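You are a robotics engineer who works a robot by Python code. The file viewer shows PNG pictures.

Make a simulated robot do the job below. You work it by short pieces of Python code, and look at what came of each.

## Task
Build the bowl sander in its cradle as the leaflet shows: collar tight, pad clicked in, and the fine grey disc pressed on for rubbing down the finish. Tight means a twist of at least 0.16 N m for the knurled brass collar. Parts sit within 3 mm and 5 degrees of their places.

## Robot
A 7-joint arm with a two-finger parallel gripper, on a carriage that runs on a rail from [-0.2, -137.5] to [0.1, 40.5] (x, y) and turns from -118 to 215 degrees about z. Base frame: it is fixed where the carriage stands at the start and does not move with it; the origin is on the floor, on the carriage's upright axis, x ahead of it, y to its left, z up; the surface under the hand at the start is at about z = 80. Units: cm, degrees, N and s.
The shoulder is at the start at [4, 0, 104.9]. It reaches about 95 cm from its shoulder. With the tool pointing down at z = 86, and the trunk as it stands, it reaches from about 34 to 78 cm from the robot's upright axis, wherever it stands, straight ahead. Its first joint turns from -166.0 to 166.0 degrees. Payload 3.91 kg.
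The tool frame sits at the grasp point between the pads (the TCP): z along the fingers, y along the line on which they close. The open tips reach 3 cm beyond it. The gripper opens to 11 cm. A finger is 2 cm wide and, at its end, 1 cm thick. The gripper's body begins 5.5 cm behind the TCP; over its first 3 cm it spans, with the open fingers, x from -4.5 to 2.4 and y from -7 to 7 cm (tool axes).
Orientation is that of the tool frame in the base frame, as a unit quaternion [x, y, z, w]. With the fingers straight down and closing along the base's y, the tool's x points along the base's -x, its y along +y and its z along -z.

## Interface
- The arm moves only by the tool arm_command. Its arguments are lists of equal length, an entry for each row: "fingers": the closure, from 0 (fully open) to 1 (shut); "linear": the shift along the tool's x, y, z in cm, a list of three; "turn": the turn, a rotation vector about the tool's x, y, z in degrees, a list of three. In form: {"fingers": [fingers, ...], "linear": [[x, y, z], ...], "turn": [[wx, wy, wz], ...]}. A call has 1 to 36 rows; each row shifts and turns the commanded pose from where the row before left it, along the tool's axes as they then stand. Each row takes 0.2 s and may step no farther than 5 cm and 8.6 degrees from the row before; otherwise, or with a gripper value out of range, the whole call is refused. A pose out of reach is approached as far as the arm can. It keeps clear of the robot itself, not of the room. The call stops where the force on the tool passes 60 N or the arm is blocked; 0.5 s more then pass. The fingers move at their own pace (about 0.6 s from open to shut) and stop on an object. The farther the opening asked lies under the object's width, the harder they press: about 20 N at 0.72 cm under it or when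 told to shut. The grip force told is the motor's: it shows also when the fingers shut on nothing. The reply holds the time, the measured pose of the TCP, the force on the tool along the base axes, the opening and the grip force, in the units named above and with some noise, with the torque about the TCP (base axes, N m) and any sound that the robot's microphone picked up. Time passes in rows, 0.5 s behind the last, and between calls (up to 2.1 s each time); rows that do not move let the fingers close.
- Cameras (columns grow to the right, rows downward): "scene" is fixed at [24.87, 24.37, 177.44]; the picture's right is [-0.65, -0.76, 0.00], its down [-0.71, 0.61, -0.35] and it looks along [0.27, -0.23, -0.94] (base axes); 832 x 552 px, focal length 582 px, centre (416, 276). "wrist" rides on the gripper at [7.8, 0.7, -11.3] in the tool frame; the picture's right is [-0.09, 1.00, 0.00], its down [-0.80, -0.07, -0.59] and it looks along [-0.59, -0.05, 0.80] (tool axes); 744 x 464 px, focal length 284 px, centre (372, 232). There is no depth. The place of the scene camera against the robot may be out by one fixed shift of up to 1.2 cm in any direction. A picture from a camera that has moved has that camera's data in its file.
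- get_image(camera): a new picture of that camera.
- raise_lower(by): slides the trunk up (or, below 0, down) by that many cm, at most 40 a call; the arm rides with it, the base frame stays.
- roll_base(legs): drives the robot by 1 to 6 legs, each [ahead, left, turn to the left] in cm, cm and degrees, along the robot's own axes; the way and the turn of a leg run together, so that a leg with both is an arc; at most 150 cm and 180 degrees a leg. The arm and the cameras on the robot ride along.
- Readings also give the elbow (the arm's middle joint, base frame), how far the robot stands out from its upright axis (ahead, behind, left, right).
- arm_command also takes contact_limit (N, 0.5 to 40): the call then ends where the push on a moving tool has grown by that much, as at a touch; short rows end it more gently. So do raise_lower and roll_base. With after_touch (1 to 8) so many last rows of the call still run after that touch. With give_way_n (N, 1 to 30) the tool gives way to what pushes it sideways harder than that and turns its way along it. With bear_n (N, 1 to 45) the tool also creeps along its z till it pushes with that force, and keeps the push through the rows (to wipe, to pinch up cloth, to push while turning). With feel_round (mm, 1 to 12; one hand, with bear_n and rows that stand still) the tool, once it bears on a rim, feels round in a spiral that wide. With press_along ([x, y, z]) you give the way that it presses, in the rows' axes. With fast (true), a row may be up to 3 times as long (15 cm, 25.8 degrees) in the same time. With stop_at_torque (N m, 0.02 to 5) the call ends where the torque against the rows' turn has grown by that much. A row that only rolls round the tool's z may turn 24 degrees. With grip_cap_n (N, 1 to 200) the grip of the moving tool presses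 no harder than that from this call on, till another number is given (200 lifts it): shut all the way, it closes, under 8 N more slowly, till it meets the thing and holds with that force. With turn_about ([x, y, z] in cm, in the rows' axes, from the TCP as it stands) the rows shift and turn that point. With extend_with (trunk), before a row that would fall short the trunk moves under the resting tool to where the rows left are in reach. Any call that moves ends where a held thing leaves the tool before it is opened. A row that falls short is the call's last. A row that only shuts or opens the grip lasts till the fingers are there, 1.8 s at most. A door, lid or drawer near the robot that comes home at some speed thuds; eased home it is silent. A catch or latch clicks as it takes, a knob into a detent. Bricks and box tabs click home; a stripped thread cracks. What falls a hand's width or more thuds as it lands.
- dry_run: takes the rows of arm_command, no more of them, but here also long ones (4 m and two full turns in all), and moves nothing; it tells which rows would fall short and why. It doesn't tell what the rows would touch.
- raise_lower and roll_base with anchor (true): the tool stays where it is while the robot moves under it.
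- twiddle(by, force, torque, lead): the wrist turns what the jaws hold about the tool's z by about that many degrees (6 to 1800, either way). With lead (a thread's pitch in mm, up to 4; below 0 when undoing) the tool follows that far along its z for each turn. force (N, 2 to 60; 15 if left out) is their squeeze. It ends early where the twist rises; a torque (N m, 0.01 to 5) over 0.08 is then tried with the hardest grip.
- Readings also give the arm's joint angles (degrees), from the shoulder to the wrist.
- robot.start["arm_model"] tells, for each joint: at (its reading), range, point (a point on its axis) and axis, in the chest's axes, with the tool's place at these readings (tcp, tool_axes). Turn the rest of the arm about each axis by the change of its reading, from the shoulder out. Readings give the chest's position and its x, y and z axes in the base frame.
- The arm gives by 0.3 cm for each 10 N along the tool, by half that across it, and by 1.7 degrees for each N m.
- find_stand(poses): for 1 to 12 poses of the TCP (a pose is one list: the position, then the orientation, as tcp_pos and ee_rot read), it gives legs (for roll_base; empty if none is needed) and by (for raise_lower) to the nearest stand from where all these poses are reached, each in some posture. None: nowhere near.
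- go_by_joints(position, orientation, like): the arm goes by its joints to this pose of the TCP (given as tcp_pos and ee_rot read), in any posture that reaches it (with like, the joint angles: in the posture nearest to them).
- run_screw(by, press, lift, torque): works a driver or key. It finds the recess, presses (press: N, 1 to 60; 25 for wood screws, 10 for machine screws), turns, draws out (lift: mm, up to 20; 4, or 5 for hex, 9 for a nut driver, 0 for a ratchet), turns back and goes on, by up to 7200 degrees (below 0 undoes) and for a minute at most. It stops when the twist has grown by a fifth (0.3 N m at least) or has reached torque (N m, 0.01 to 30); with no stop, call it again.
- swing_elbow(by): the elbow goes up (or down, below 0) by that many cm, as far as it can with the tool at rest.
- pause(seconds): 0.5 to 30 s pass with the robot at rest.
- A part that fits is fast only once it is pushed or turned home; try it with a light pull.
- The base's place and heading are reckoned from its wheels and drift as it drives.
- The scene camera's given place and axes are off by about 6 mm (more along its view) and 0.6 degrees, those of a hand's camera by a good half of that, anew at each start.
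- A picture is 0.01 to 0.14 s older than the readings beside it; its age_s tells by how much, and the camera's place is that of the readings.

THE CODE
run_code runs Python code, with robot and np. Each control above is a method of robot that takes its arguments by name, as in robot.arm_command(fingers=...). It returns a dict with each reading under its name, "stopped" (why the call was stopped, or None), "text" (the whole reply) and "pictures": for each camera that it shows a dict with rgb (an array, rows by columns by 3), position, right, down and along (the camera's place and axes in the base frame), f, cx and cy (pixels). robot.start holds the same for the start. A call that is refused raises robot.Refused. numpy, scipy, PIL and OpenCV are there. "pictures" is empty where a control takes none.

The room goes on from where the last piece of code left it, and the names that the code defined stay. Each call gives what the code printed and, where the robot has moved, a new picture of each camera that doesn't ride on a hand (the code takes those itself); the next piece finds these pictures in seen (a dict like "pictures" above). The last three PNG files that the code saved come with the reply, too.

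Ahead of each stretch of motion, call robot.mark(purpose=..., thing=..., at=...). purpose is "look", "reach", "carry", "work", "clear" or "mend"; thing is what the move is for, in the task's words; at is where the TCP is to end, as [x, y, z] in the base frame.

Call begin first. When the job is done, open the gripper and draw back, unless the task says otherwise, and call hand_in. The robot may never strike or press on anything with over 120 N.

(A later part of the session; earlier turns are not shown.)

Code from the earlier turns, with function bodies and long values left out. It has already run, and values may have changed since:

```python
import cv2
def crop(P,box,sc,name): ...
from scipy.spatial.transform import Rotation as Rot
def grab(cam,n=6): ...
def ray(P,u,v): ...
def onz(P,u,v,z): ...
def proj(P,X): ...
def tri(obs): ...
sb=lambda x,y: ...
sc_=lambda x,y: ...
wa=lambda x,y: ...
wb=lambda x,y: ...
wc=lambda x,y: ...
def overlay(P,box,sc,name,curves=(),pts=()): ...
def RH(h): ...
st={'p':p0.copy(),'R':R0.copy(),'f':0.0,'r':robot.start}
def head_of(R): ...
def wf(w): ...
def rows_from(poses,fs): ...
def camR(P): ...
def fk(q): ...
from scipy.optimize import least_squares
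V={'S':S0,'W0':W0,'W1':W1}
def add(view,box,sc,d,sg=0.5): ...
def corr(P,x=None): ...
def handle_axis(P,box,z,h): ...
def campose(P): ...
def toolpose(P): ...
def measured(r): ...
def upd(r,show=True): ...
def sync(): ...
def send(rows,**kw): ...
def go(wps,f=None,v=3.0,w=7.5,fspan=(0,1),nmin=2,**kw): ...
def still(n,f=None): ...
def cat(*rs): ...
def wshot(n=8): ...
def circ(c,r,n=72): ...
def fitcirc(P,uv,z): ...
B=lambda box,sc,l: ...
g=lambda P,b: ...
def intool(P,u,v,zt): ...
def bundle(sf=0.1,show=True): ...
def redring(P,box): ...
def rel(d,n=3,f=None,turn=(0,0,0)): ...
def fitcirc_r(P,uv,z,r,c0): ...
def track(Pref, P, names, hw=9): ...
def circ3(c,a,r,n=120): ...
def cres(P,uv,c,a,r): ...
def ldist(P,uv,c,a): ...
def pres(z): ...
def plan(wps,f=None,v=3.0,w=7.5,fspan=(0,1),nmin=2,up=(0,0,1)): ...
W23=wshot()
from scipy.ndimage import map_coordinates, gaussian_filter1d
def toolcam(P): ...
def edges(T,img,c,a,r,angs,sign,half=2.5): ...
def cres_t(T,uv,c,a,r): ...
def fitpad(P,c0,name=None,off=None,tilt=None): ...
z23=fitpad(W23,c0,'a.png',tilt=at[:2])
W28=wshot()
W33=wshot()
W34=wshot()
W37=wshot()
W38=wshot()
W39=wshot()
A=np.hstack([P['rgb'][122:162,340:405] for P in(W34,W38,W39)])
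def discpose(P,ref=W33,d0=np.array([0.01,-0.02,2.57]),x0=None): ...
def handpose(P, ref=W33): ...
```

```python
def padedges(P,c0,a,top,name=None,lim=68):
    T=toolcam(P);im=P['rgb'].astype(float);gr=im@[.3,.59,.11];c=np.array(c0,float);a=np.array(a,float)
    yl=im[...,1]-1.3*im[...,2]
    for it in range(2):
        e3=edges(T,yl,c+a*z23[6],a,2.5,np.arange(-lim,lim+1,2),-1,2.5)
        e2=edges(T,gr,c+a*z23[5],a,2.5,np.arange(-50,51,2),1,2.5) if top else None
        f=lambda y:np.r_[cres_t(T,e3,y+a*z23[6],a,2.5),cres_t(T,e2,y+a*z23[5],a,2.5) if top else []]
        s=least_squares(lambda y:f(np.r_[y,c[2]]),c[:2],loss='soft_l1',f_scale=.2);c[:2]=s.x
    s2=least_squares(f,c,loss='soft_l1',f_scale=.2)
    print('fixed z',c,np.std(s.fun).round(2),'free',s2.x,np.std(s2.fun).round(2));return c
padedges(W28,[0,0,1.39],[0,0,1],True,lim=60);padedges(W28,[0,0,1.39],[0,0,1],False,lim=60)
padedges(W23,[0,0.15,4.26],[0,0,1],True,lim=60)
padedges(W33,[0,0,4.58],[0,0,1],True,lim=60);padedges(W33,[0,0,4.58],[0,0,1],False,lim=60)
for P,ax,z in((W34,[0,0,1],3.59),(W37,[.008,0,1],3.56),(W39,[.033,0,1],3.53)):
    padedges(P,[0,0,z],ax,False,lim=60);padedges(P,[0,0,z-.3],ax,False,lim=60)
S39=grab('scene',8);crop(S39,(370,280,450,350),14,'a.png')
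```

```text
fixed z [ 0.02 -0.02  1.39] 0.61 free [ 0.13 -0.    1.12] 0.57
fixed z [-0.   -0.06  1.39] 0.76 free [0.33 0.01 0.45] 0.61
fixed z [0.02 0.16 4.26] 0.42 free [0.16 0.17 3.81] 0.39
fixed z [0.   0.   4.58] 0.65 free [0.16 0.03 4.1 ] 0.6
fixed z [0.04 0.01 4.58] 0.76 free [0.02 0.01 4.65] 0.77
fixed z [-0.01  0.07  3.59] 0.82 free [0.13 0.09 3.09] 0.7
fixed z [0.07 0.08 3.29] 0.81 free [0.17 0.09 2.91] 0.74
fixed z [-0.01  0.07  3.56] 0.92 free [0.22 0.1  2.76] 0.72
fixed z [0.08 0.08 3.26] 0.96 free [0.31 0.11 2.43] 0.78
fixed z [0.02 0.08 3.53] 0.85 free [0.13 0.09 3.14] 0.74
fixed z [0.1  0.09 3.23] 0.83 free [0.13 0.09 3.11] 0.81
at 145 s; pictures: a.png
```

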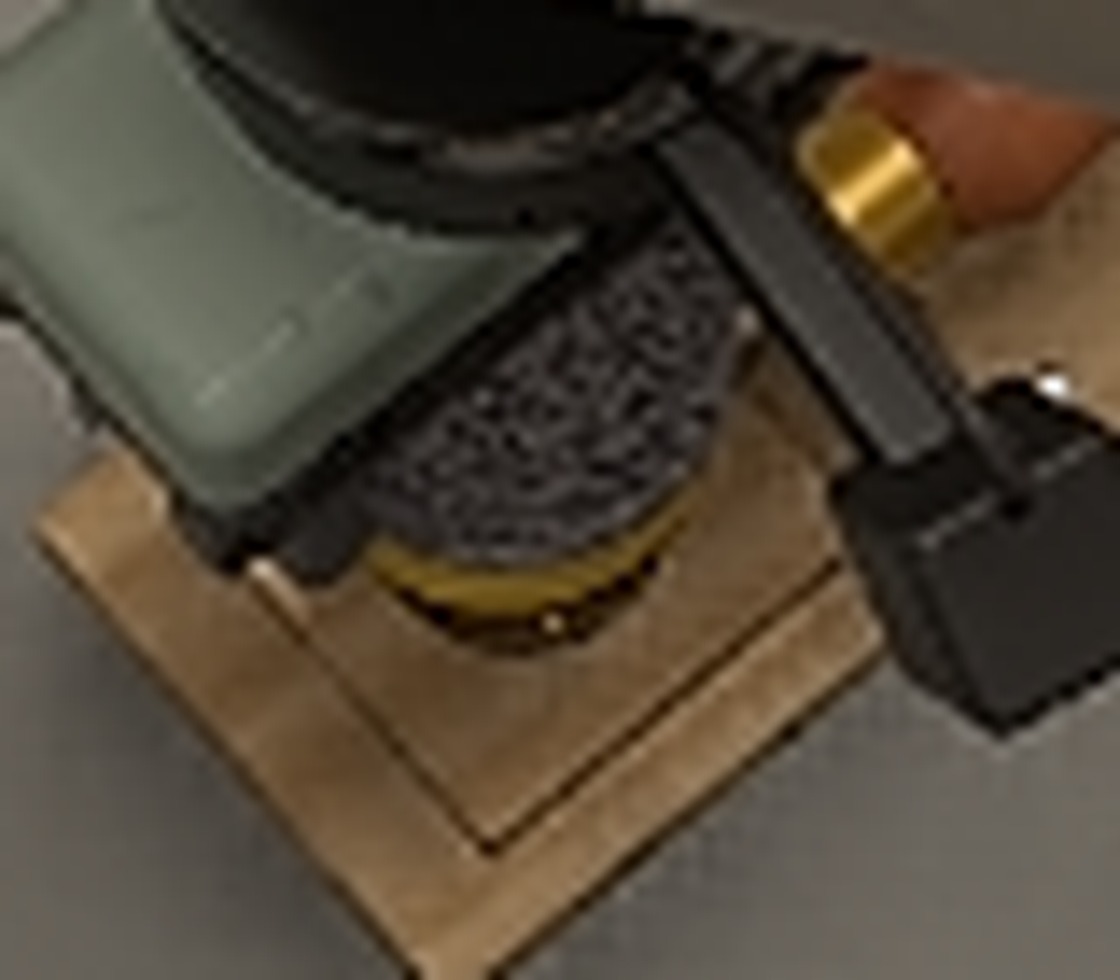

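```python
r=send(cat(rel([0,0,-0.65],3),rel([0.22,0,-0.1],3,turn=[0,-1.49,0]),still(2)))
W40=wshot(); c,ax,e=discpose(W40,x0=np.array([0,0,-.06,0,.033,0]));p,R=handpose(W40)
print('in hand',np.round(c,3),np.array2string(ax,precision=3),'| hand',p,'| disc top',p+R@c,np.array2string(R@ax,precision=3))
crop(W40,(280,72,460,262),7,'b.png')
```

```text
clock: 146.9
tcp_pos: [47.57, 7.56, 91.27]
ee_rot: [0.002, 1.0, -0.002, 0.012]
contact_force: [0.3, 0.3, 2.0]
mean force: [-0.21, -0.4, 2.43]
wrist_torque: [-0.02, -0.01, 0.0]
grip_width: 5.19
grip_force: 19.8
joint angles: [-14.7, 24.1, -5.7, 118.7, 3.2, 36.0, 7.1]
joints allow a turn about the tool's z of: [220.0, -240.0]
chest position: [0.08, 0.0, 105.03]
>> meas [47.58  7.45 91.34] heading 179.83 z axis [ 0.0243 -0.0038 -0.9997]
>> cmd  [47.59  7.45 92.01] heading 179.87 z axis [ 0.0321  0.0005 -0.9995]
stopped None
in hand [ 0.   -0.02  2.51] [ 0.033 -0.001  0.999] | hand [47.51  7.42 91.25] | disc top [47.57  7.4  88.74] [-0.008 -0.002 -1.   ]
at 147 s; pictures: scene, b.png
```

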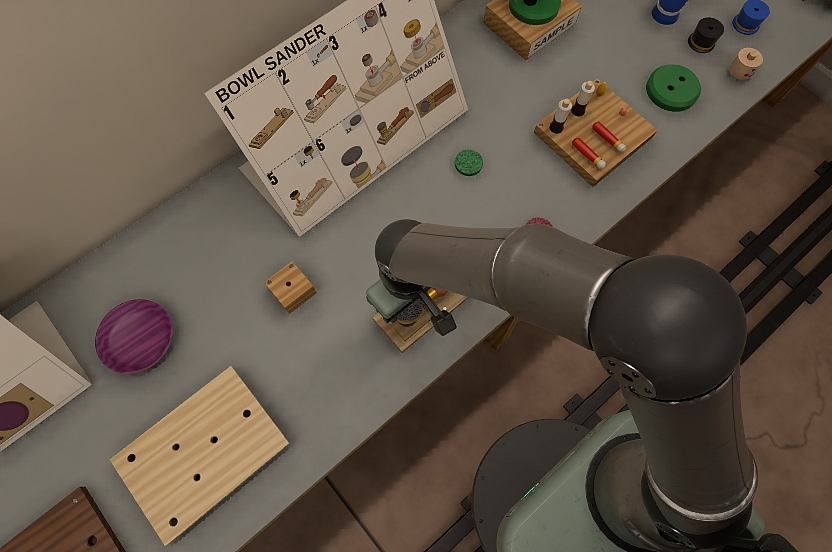

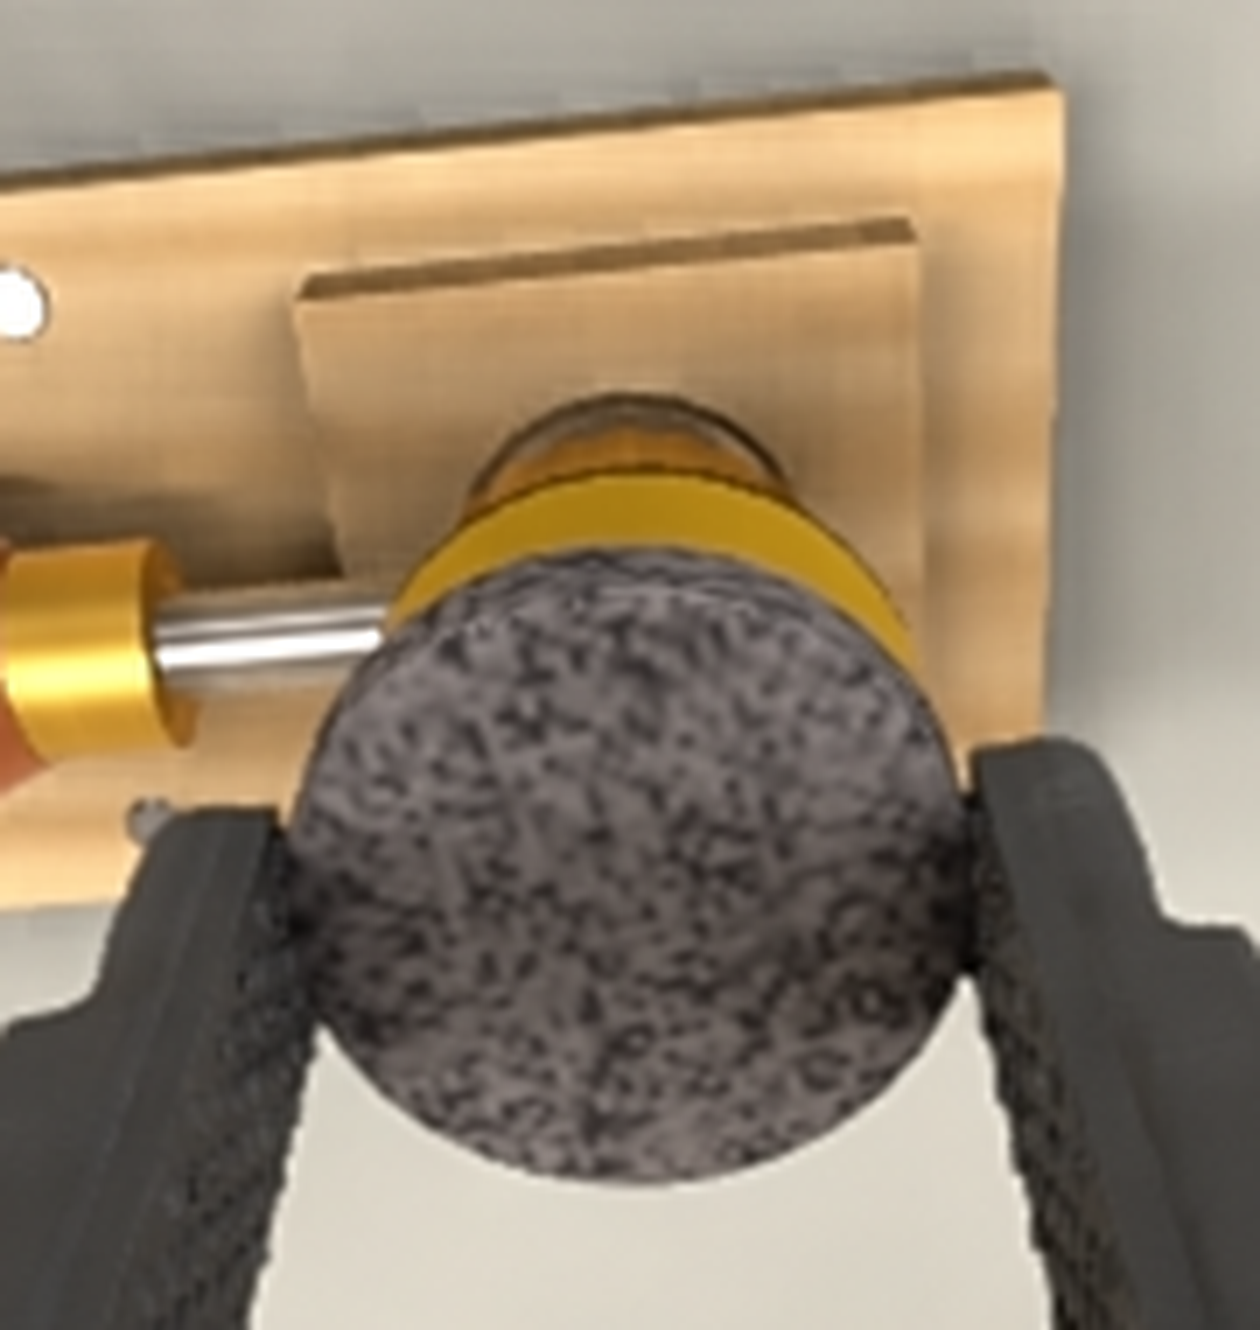

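```python
upv=st['mR'].T@[0,0,1.]
r=send(cat(rel(upv*0.4,4),rel(upv*4.3,10)),contact_limit=4.5)
W41=wshot(); c,ax,e=discpose(W41,x0=np.array([0,0,-.06,0,.033,0]));p,R=handpose(W41)
print('in hand',np.round(c,3),np.array2string(ax,precision=3),'| hand',p,'| disc top',p+R@c,np.array2string(R@ax,precision=3))
crop(W41,(280,60,460,250),7,'b.png'); S41=grab('scene',8);crop(S41,(370,270,450,340),14,'a.png')
```

```text
clock: 150.1
tcp_pos: [47.42, 7.48, 95.82]
ee_rot: [0.002, 1.0, -0.001, 0.012]
contact_force: [-0.1, 0.8, 0.7]
wrist_torque: [0.0, -0.01, 0.02]
grip_width: 5.19
grip_force: 19.9
joint angles: [-15.1, 19.2, -6.0, 116.9, 2.4, 42.7, 7.9]
joints allow a turn about the tool's z of: [220.0, -240.0]
chest position: [0.08, 0.0, 105.03]
>> meas [47.52  7.49 95.9 ] heading 179.79 z axis [ 0.0238 -0.0021 -0.9997]
>> cmd  [47.55  7.43 96.71] heading 179.87 z axis [ 0.0321  0.0005 -0.9995]
stopped None
in hand [ 0.   -0.02  2.51] [ 0.033 -0.001  0.999] | hand [47.48  7.45 95.81] | disc top [47.55  7.43 93.3 ] [-0.007 -0.001 -1.   ]
at 150 s; pictures: scene, b.png, a.png
```

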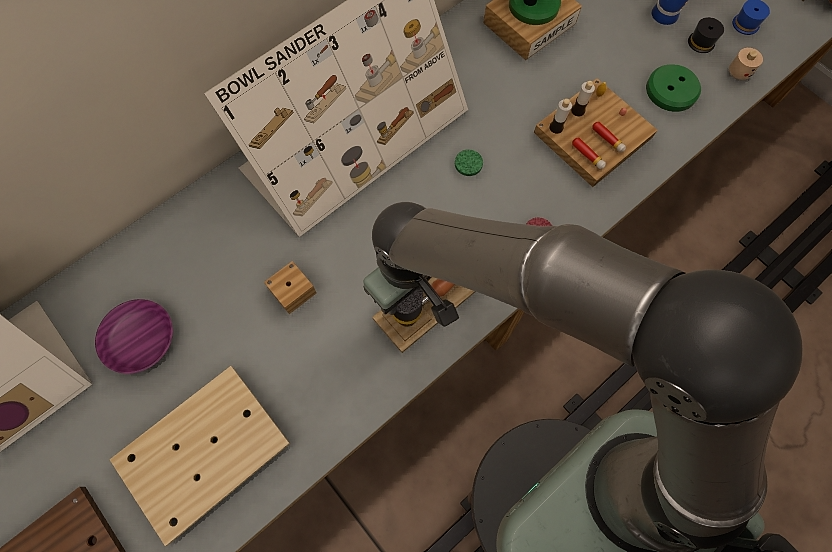

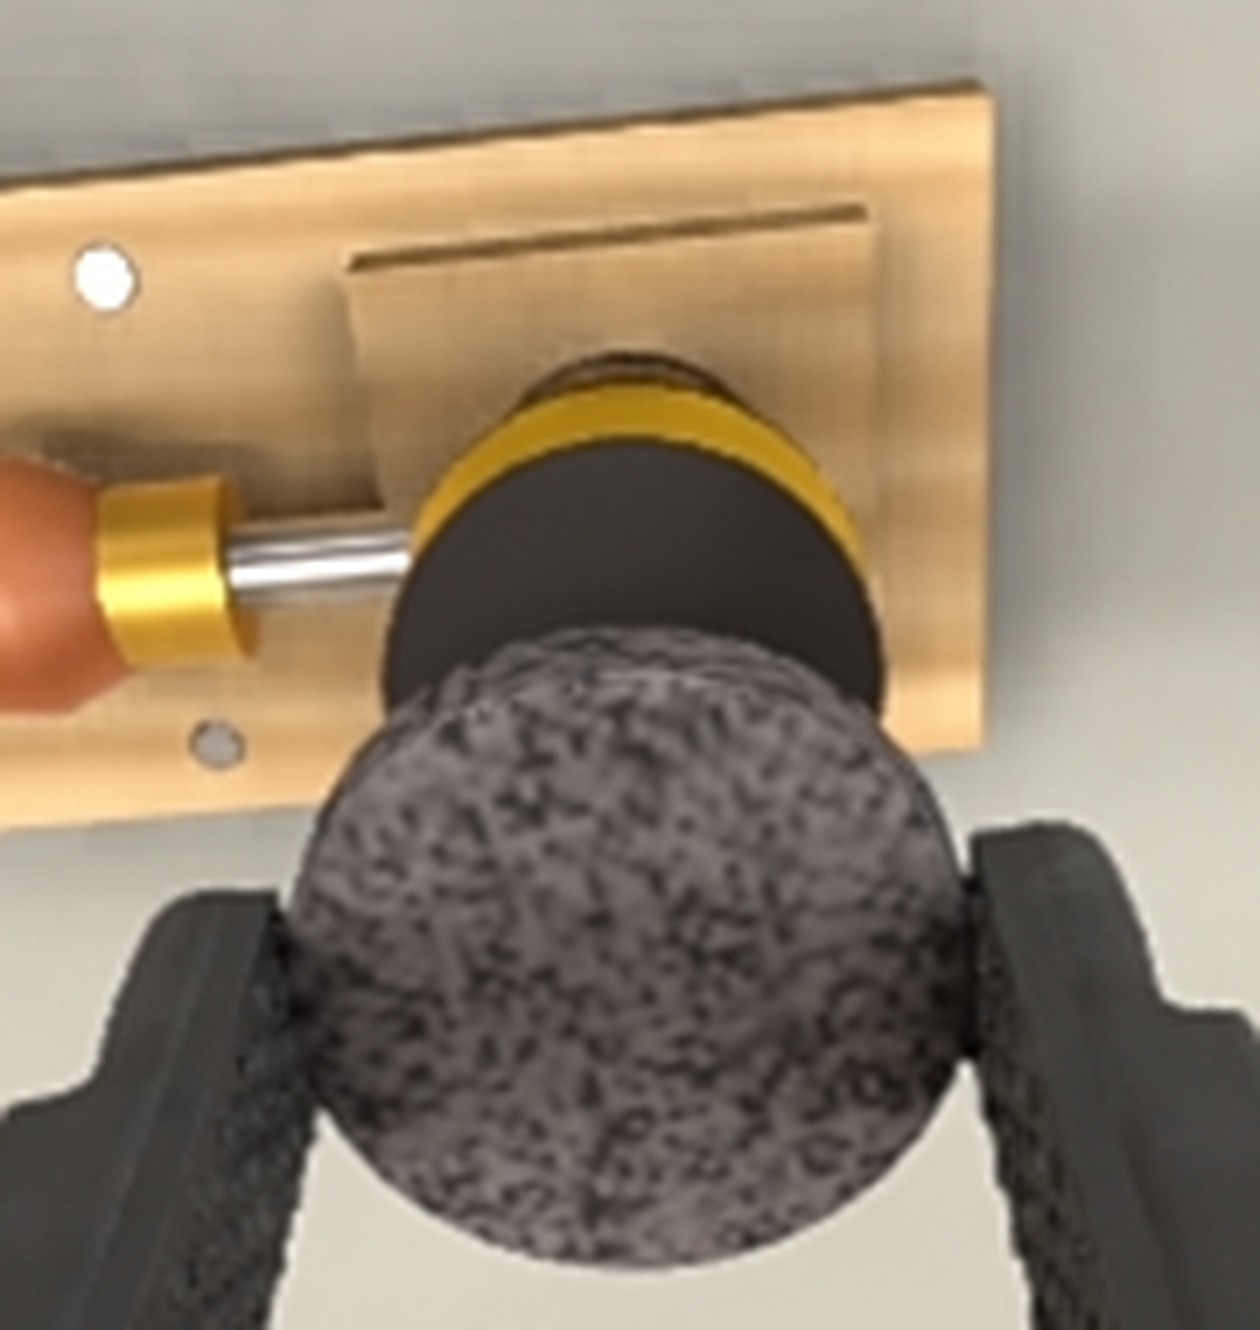

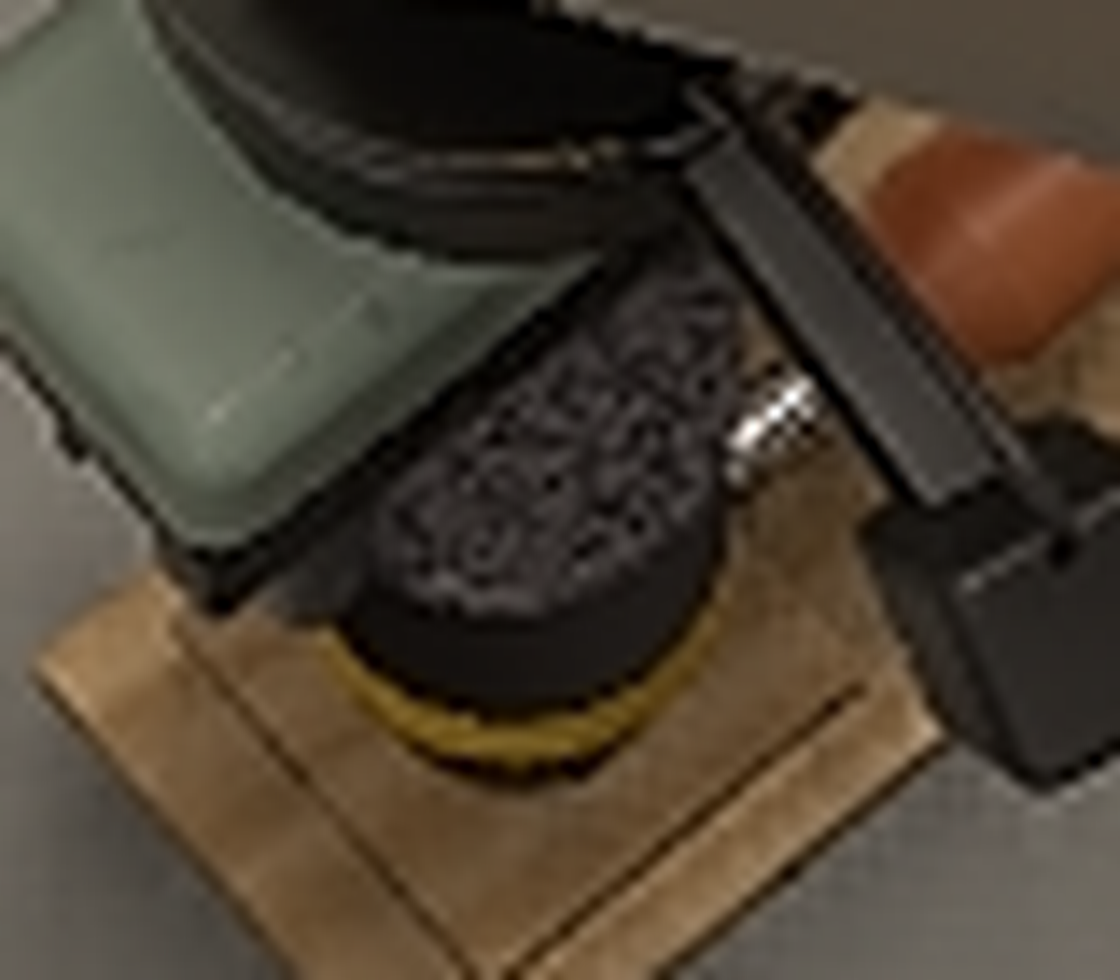

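```python
V['W41']=W41; W41['fk']=(p.copy(),R.copy())
add('W41',(280,60),7,dict(bNm=(343,273),bNp=(875,218),cNp=(993,91),scrN=(105,277),scrF=(217,745),cFp=(984,749)),0.4)
X=bundle(show=['hole'])
p,R=toolpose(W41);T=toolcam(W41);im=W41['rgb'].astype(float);gr=im@[.3,.59,.11]
c=R.T@(np.array([47.58,7.42,87.9])-p);a=-R.T@[0,0,1.];z=np.r_[c,a[:2]]
for half in(3,2,1.5):
    a=np.r_[z[3:5],1];a/=np.linalg.norm(a)
    e1=edges(T,gr,z[:3],a,2.5,np.r_[np.arange(74,100,2),np.arange(-90,-66,2)],1,half);e2=edges(T,gr,z[:3]+a*z23[5],a,2.5,np.arange(-50,56,3),1,half);e3=edges(T,im[...,0]-.6*im[...,2],z[:3]+a*z23[6],a,2.5,np.arange(-45,51,3),-1,half)
    def res(y):
        a=np.r_[y[3:5],1];a/=np.linalg.norm(a)
        return np.r_[cres_t(T,e1,y[:3],a,2.5),cres_t(T,e2,y[:3]+a*z23[5],a,2.5),cres_t(T,e3,y[:3]+a*z23[6],a,2.5)]
    s=least_squares(res,z,loss='soft_l1',f_scale=.3);z=s.x
a=np.r_[z[3:5],1];print(z,np.std(s.fun),'world',p+R@z[:3],np.array2string(R@a,precision=3))
overlay(T,(320,100,420,180),13,'a.png',[circ3(z[:3]+a*k,a,2.5) for k in(0,z23[5],z23[6])])
overlay(corr(S41),(380,290,435,335),22,'b.png',[circ3(p+R@(z[:3]+a*k),R@a,2.5) for k in(z23[5],z23[6])])
```

```text
cal [-0.08  0.14  0.46  0.03  0.2   0.03  0.41 -0.08 -0.49  0.24  0.21  0.15  0.01  0.01  0.94  3.  ]
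sd  [0.04 0.04 0.06 0.08 0.1  0.09 0.55 0.48 0.3  0.27 0.33 0.13 0.1  0.1  0.02 0.01]
cost 50.301321229421944 446
{'W0': array([ 0.01,  0.01, -0.  , -0.02,  0.02, -0.02]), 'W1': array([-0.02,  0.03,  0.  ,  0.02,  0.02,  0.02]), 'W2': array([ 0.01, -0.02,  0.01,  0.01, -0.01,  0.04]), 'W4': array([-0.07, -0.05, -0.04, -0.01, -0.  , -0.01]), 'W5': array([ 0.04,  0.04, -0.01,  0.  , -0.01, -0.01]), 'W7': array([-0.01, -0.04,  0.08, -0.02, -0.03, -0.01]), 'W9': array([ 0.02,  0.01,  0.  ,  0.  , -0.01, -0.  ]), 'W10': array([ 0.03,  0.06,  0.02,  0.01, -0.01,  0.  ]), 'W14': array([-0.1 , -0.01, -0.  , -0.  ,  0.01, -0.02]), 'W15': array([-0.03, -0.05, -0.01, -0.  ,  0.  ,  0.01]), 'W16': array([ 0.05,  0.04,  0.07, -0.02, -0.01,  0.02]), 'W13': array([ 0.  ,  0.06, -0.02,  0.01, -0.01, -0.01]), 'W22': array([-0.  ,  0.01,  0.02, -0.  ,  0.01,  0.01]), 'W21': array([0.05, 0.03, 0.03, 0.  , 0.01, 0.06]), 'W26': array([ 0.01,  0.01, -0.02,  0.  , -0.01,  0.01]), 'W30': array([-0.03, -0.06, -0.01, -0.  ,  0.  , -0.01]), 'W33': array([-0.02, -0.06,  0.  , -0.01,  0.01, -0.04]), 'W34': array([-0.06, -0.08, -0.02, -0.02,  0.01, -0.  ]), 'W28': array([ 0.07,  0.03, -0.03,  0.  , -0.02, -0.03]), 'W41': array([ 0.01, -0.  , -0.02, -0.01,  0.  ,  0.01])}
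hole [47.56  7.4  85.07] [0.07 0.12 0.21] [('W22', [-0.1, 0.1]), ('W21', [0.0, -0.0])]
[ 0.18 -0.01  8.1   0.02  0.  ] 0.16558365650978518 world [47.52  7.44 87.69] [ 0.007  0.002 -1.   ]
at 150 s; pictures: a.png, b.png
```

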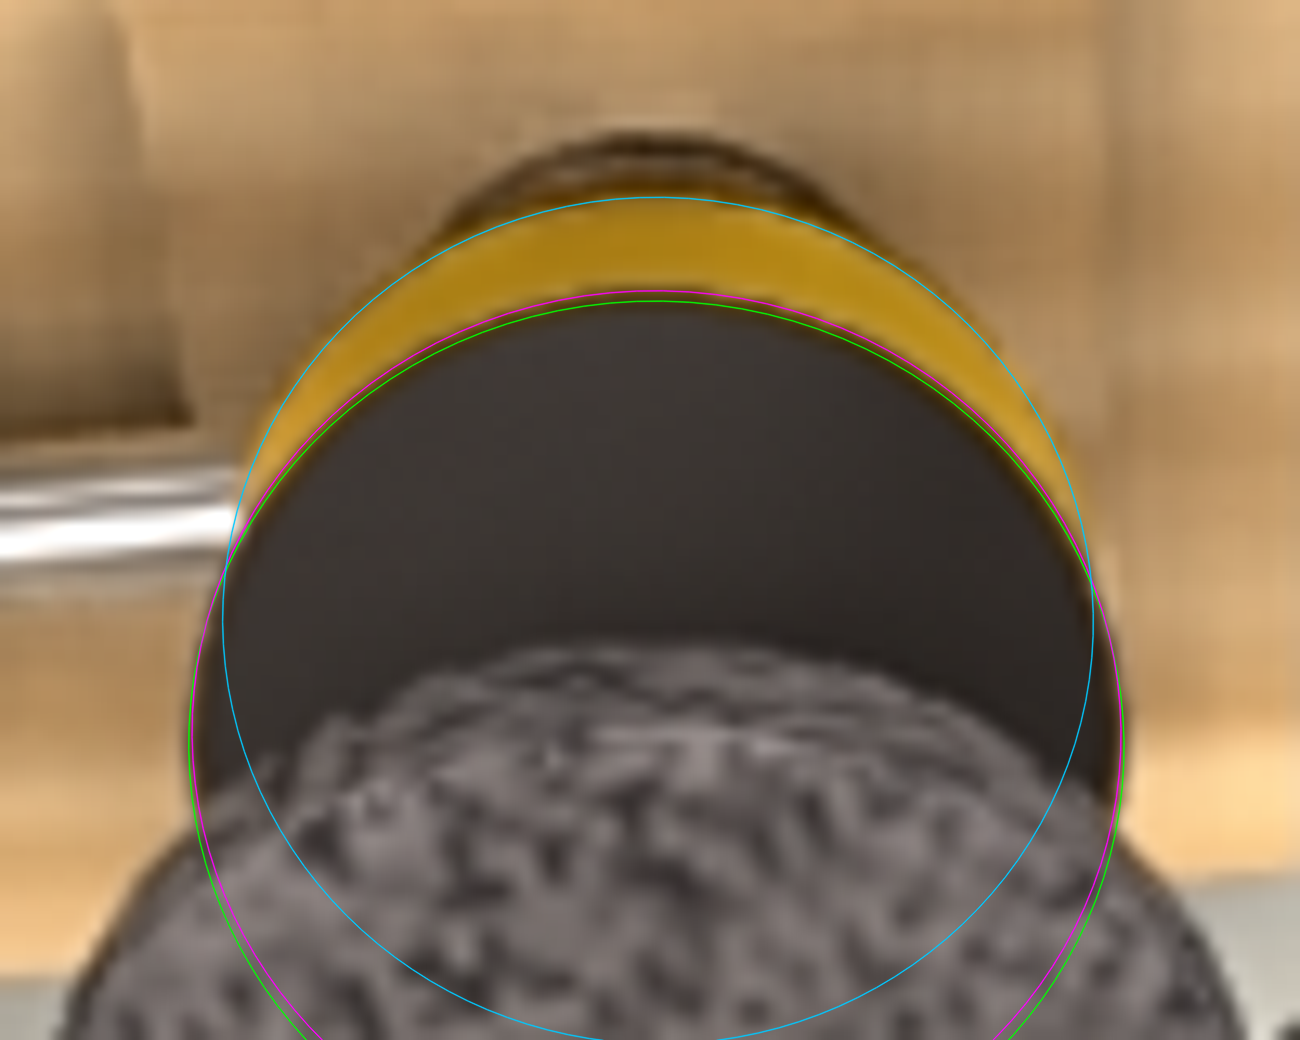

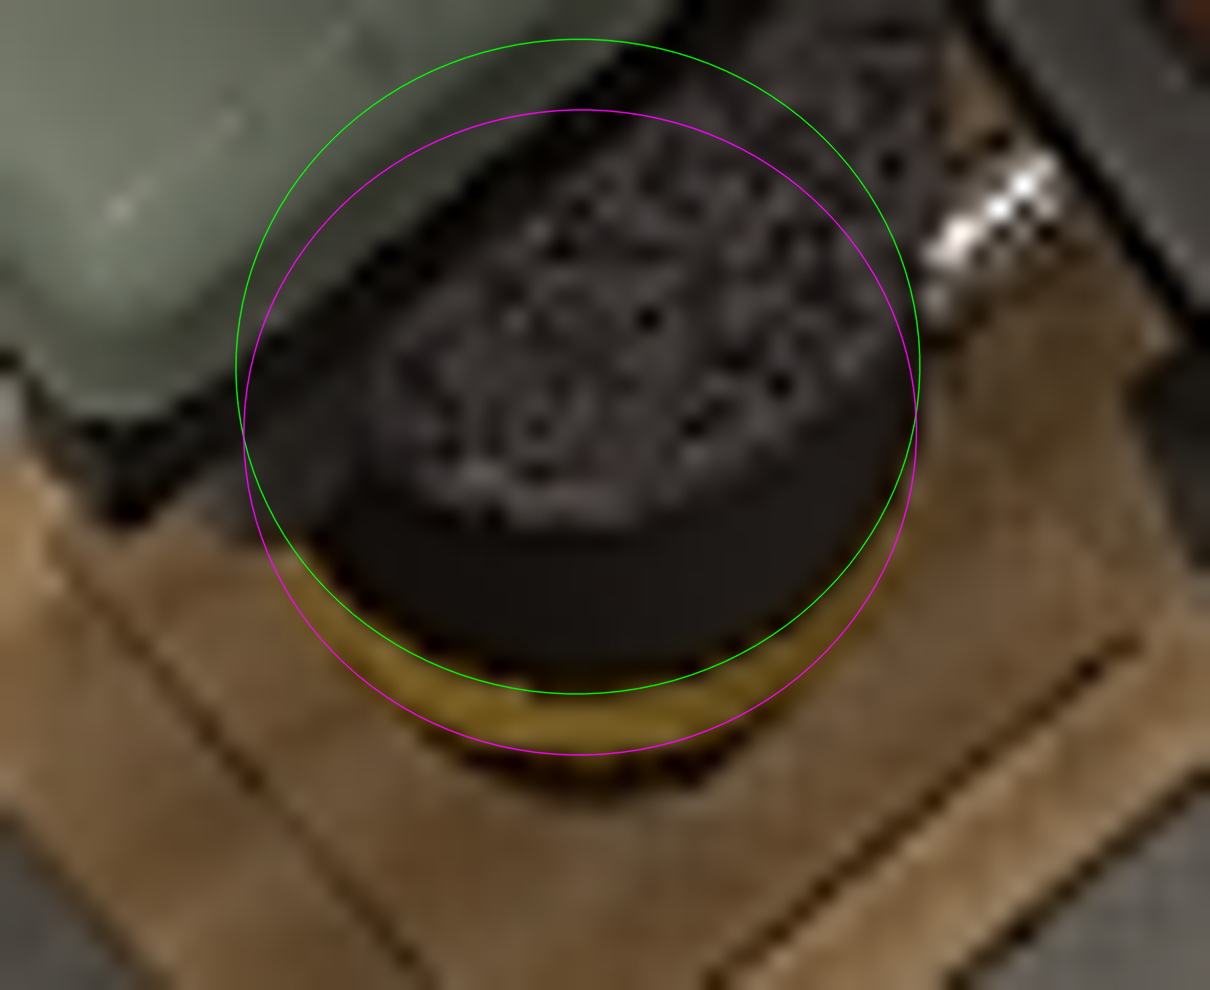

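```python
st['p']=np.array([47.49,7.46,95.85]); st['R']=Rot.from_rotvec([-0.001,-0.027,0]).as_matrix()@RH(179.85); print(st['R'][:,2])
robot.mark(purpose='mend',thing='set the fine grey disc down',at=[40.0,7.28,83.25])
up=(-0.033,0,1)
send(plan([(42.0,7.33,94,180),(40.0,7.28,89.5,180),(39.92,7.28,84.2,180)],v=2.4,up=up))
send(plan([(39.92,7.28,83.0,180)],v=0.2,up=up),contact_limit=3)
W42=wshot(); crop(W42,(280,110,460,270),7,'b.png')
```

```text
[ 0.03 -0.   -1.  ]
clock: 152.3
tcp_pos: [39.76, 7.24, 84.17]
ee_rot: [0.001, 1.0, 0.002, 0.013]
contact_force: [-0.5, 0.5, -0.9]
wrist_torque: [-0.01, 0.02, 0.01]
grip_width: 5.19
grip_force: 19.4
joint angles: [-14.3, 26.4, -3.2, 134.0, 4.2, 18.1, 7.5]
joints allow a turn about the tool's z of: [220.0, -250.0]
chest position: [0.09, 0.0, 105.03]
>> meas [39.77  7.19 84.24] heading 179.94 z axis [ 0.0271  0.0035 -0.9996]
>> cmd  [39.92  7.28 84.2 ] heading 180.00 z axis [ 0.033   0.     -0.9995]
stopped None
clock: 154.4
tcp_pos: [39.81, 7.19, 83.28]
ee_rot: [0.001, 1.0, 0.002, 0.013]
contact_force: [-0.7, 0.9, 0.2]
wrist_torque: [0.01, -0.01, 0.0]
grip_width: 5.19
grip_force: 20.4
joint angles: [-14.1, 27.9, -3.0, 134.1, 4.4, 16.6, 7.4]
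joints allow a turn about the tool's z of: [220.0, -250.0]
chest position: [0.09, 0.0, 105.02]
stopped in row 8: the force on the tool changed by as much as was asked; the commanded pose now lies on the row's line, as far along as the tool got
>> meas [39.71  7.14 83.29] heading 179.86 z axis [ 0.0258  0.0029 -0.9997]
>> cmd  [39.92  7.28 83.  ] heading 180.00 z axis [ 0.033   0.     -0.9995]
stopped stopped in row 8: the force on the tool changed by as much as was asked; the commanded pose now lies on the row's line, as far along as the tool got
at 154 s; pictures: scene, b.png
```

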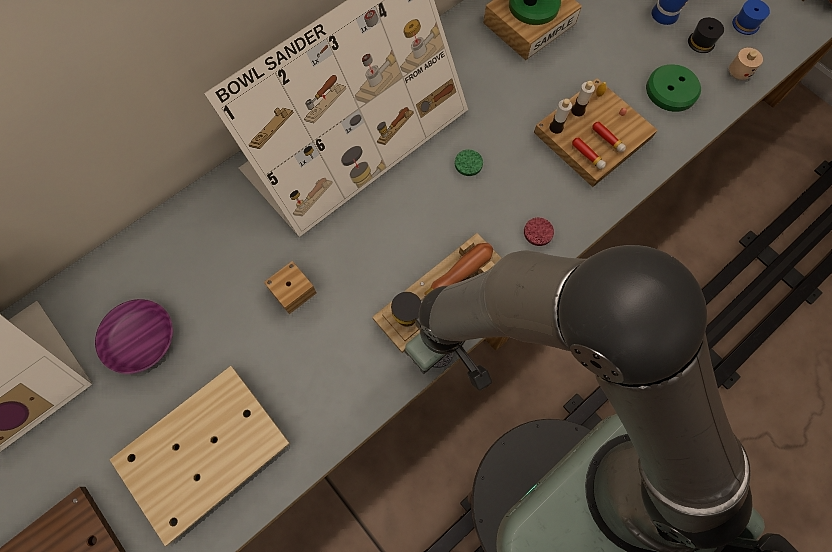

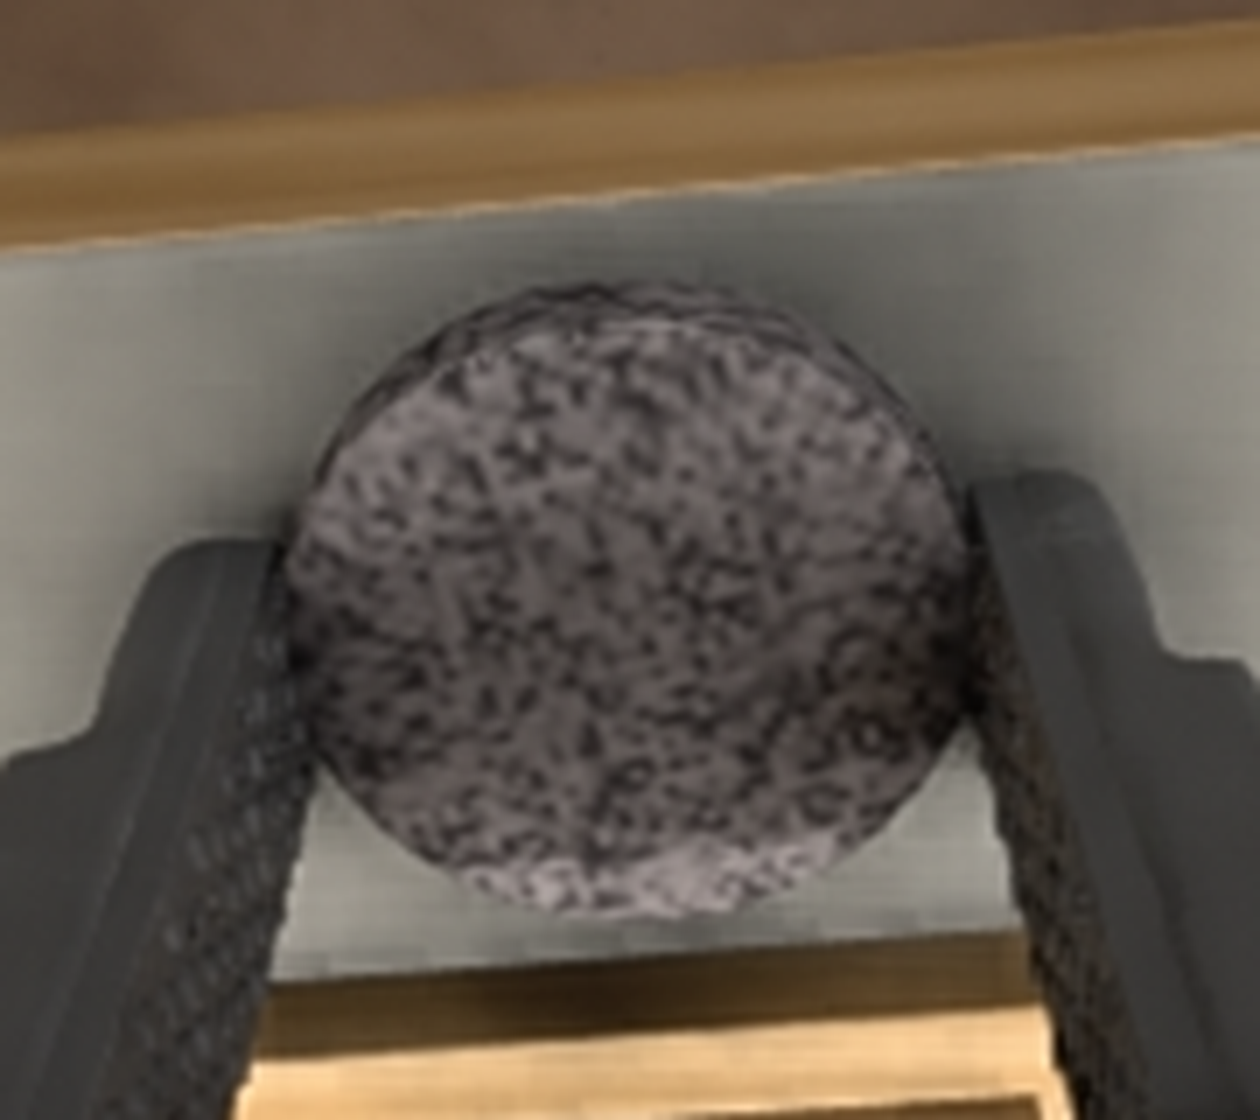

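```python
send(dict(fingers=[wf(5.6),wf(6.8),wf(6.8)],linear=[[0,0,0.03],[0,0,0],[0,0,0]],turn=[[0,0,0]]*3))
st['p']=np.array([39.8,7.2,83.26]); st['R']=Rot.from_rotvec([0.002,-0.027,0]).as_matrix()@RH(179.9)
robot.mark(purpose='mend',thing='click the pad in again',at=[47.54,7.42,89.2])
send(cat(plan([(40.6,7.25,87.5,180),(45,7.38,90.2,180),(47.54,7.42,89.2,180)],v=2.0),still(1)))
W43=wshot(); z43=fitpad(W43,[0,0,1.4],'a.png',off=z23[5:7]); p,R=handpose(W43); print(p,R[:,2]*1000,'pad',p+R@z43[:3],R@np.r_[z43[3:5],1]*1000)
```

```text
clock: 155.4
tcp_pos: [39.85, 7.21, 83.28]
ee_rot: [0.001, 1.0, 0.0, 0.016]
contact_force: [0.0, 0.4, 0.5]
mean force: [0.41, -0.16, -0.54]
wrist_torque: [-0.02, -0.02, 0.02]
grip_width: 6.78
grip_force: 0.1
joint angles: [-14.7, 27.9, -3.4, 134.0, 4.2, 16.3, 7.8]
joints allow a turn about the tool's z of: [220.0, -250.0]
chest position: [0.08, 0.0, 105.03]
>> meas [39.85  7.22 83.32] heading 179.90 z axis [ 0.0332 -0.0003 -0.9994]
>> cmd  [39.71  7.14 83.26] heading 179.86 z axis [ 0.0258  0.0029 -0.9997]
stopped None
clock: 157.4
tcp_pos: [47.53, 7.47, 89.21]
ee_rot: [0.0, 1.0, -0.001, 0.003]
contact_force: [0.2, -1.3, -0.4]
wrist_torque: [-0.03, -0.01, -0.03]
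grip_width: 6.78
grip_force: 0.0
joint angles: [-13.5, 26.5, -4.5, 118.9, 3.3, 34.3, 6.9]
joints allow a turn about the tool's z of: [220.0, -240.0]
chest position: [0.1, 0.0, 105.03]
>> meas [47.45  7.39 89.36] heading 179.89 z axis [ 0.0071 -0.0015 -1.    ]
>> cmd  [47.54  7.42 89.2 ] heading 180.00 z axis [-0.  0. -1.]
stopped None
[-0.146  0.057  1.503  0.004  0.002  0.17   1.837] rms 0.11
[47.34  7.4  89.3 ] [  12.31    0.89 -999.92] pad [47.5   7.46 87.8 ] [   8.08    2.56 -999.97]
at 157 s; pictures: scene, a.png
```

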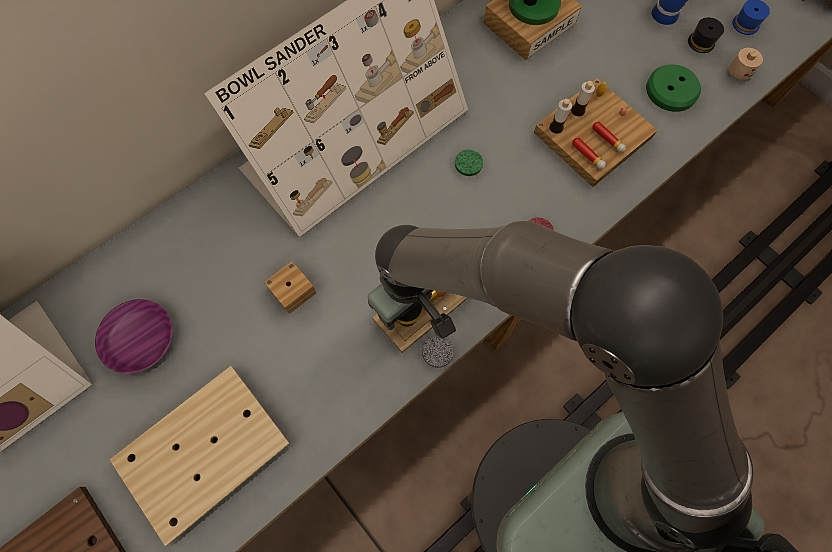

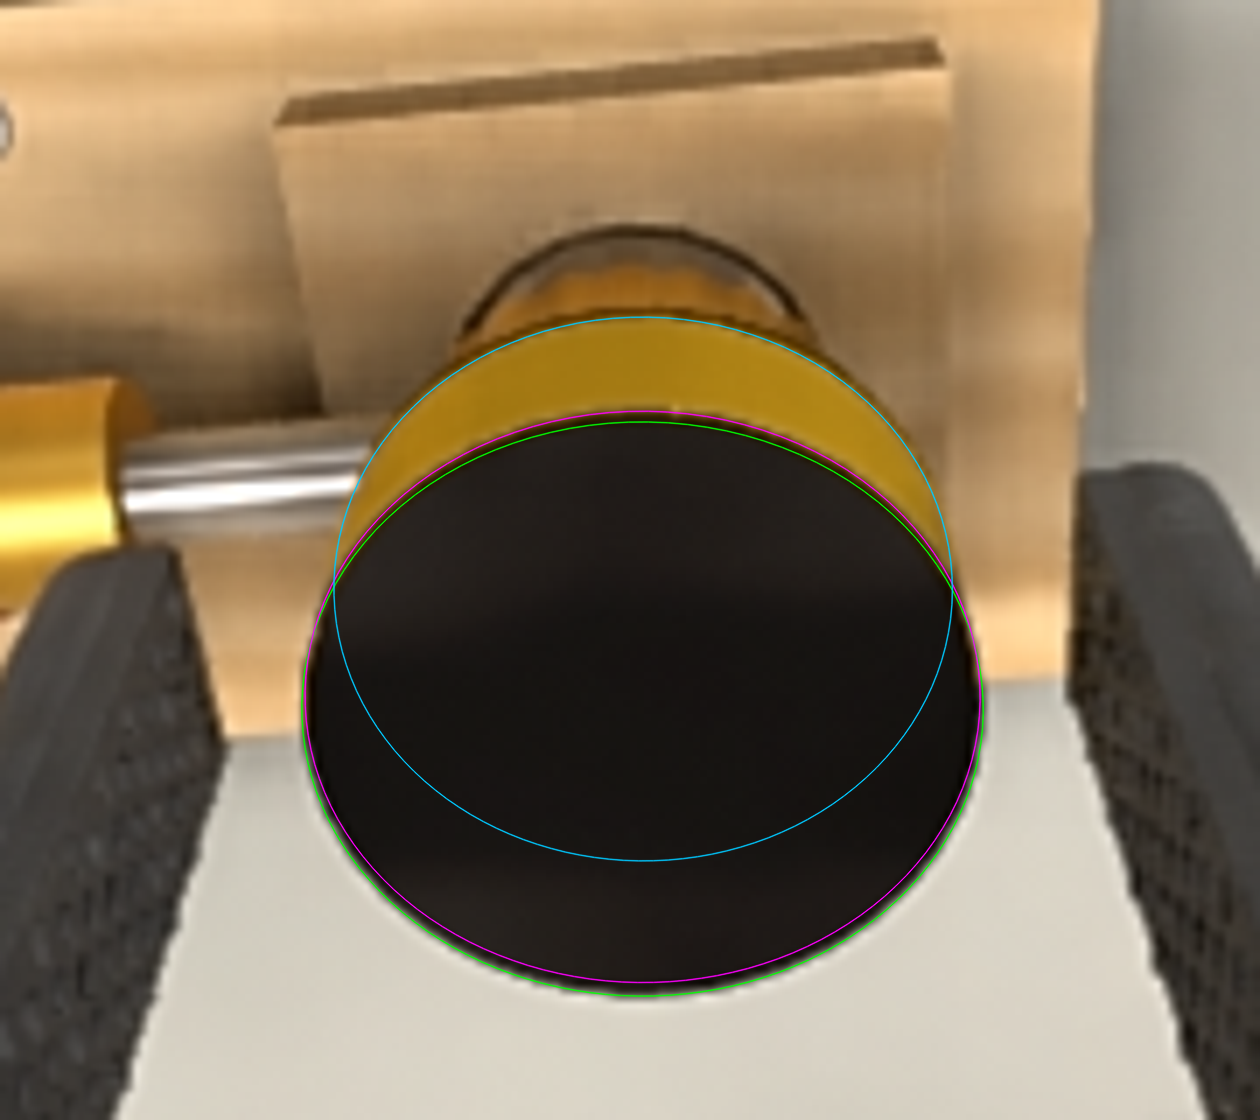

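```python
send(dict(fingers=[wf(6.0),wf(5.5),wf(4.9),1,1],linear=[[-0.1,0.06,0.08]]+[[0,0,0]]*4,turn=[[0,0,0]]*5))
W44=wshot()
send(cat(rel([0,0,-0.3],4),still(3)),contact_limit=3)
W45=wshot()
A=np.hstack([P['rgb'][105:200,285:410] for P in(W44,W45)]); crop(A,(0,0,250,95),6,'a.png')
for P in(W44,W45): print(handpose(P)[0]); fitpad(P,[0,0,1.4],off=z23[5:7])
```

```text
clock: 158.4
tcp_pos: [47.54, 7.59, 89.14]
ee_rot: [0.0, 1.0, -0.001, 0.003]
contact_force: [1.2, -0.4, -0.3]
mean force: [-0.3, 0.29, 0.17]
wrist_torque: [-0.01, 0.02, 0.01]
grip_width: 4.88
grip_force: 19.9
joint angles: [-13.6, 26.8, -4.4, 118.8, 3.3, 34.2, 6.9]
joints allow a turn about the tool's z of: [220.0, -240.0]
chest position: [0.08, 0.0, 105.03]
>> meas [47.46  7.53 89.2 ] heading 180.03 z axis [ 0.0058 -0.0015 -1.    ]
>> cmd  [47.64  7.48 89.12] heading 180.00 z axis [-0.  0. -1.]
stopped None
clock: 160.0
tcp_pos: [47.61, 7.53, 89.48]
ee_rot: [0.0, 1.0, -0.001, 0.003]
contact_force: [-1.0, -1.4, -0.3]
mean force: [-0.61, -0.98, -0.2]
wrist_torque: [-0.09, 0.02, 0.02]
grip_width: 4.88
grip_force: 19.0
joint angles: [-13.7, 26.5, -4.5, 118.5, 3.2, 34.7, 7.1]
joints allow a turn about the tool's z of: [220.0, -240.0]
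chest position: [0.08, 0.0, 105.03]
>> meas [47.59  7.53 89.55] heading 179.96 z axis [ 0.0072 -0.002  -1.    ]
>> cmd  [47.64  7.48 89.42] heading 180.00 z axis [-0.  0. -1.]
stopped None
[47.49  7.5  89.1 ]
[-0.108 -0.029  1.402  0.01   0.001  0.17   1.837] rms 0.1
[47.52  7.54 89.45]
[-0.112 -0.03   1.409  0.009  0.002  0.17   1.837] rms 0.11
at 160 s; pictures: scene, a.png
```

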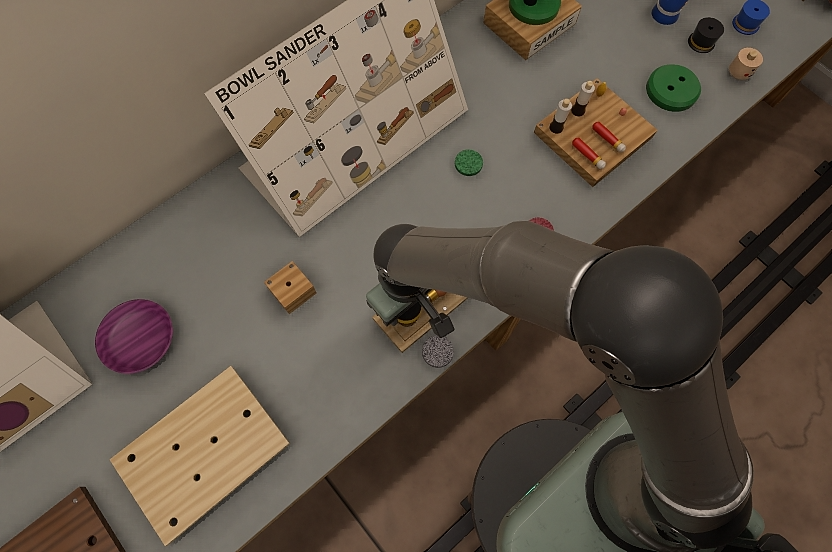

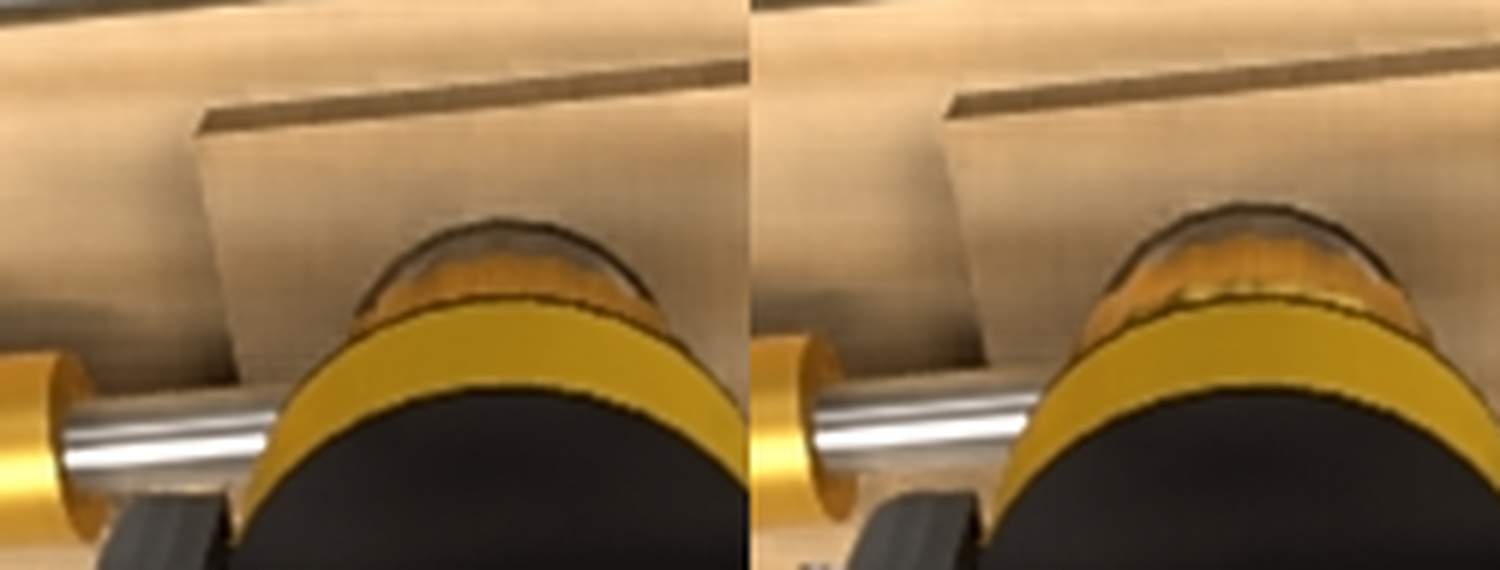

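```python
upv=st['mR'].T@[0,0,1.]
send(cat(rel(upv*0.5+[0.01,-0.08,0],2),rel(upv*3.9,5),still(1)))
W46=wshot(); z46=fitpad(W46,[0,0,1.4],off=z23[5:7]); p,R=handpose(W46); a=np.r_[z46[3:5],1]
print(p,R[:,2]*1000,'top',p+R@z46[:3],'tip',p+R@(z46[:3]+a*6.41)); crop(W46,(300,60,440,200),9,'b.png')
```

```text
clock: 161.8
tcp_pos: [47.6, 7.34, 93.96]
ee_rot: [0.0, 1.0, -0.001, 0.003]
contact_force: [0.2, 0.0, 0.0]
wrist_torque: [-0.01, -0.01, 0.0]
grip_width: 4.88
grip_force: 19.6
joint angles: [-13.9, 21.7, -4.9, 117.1, 2.5, 40.9, 7.5]
joints allow a turn about the tool's z of: [220.0, -240.0]
chest position: [0.09, 0.0, 105.03]
>> meas [47.62  7.38 93.92] heading 179.97 z axis [ 0.007  -0.0019 -1.    ]
>> cmd  [47.66  7.39 93.82] heading 180.00 z axis [-0.  0. -1.]
stopped None
[-0.119 -0.029  1.424  0.006  0.002  0.17   1.837] rms 0.17
[47.53  7.46 93.81] [   9.44   -1.15 -999.95] top [47.66  7.42 92.39] tip [47.68  7.43 85.98]
at 162 s; pictures: scene, b.png
```

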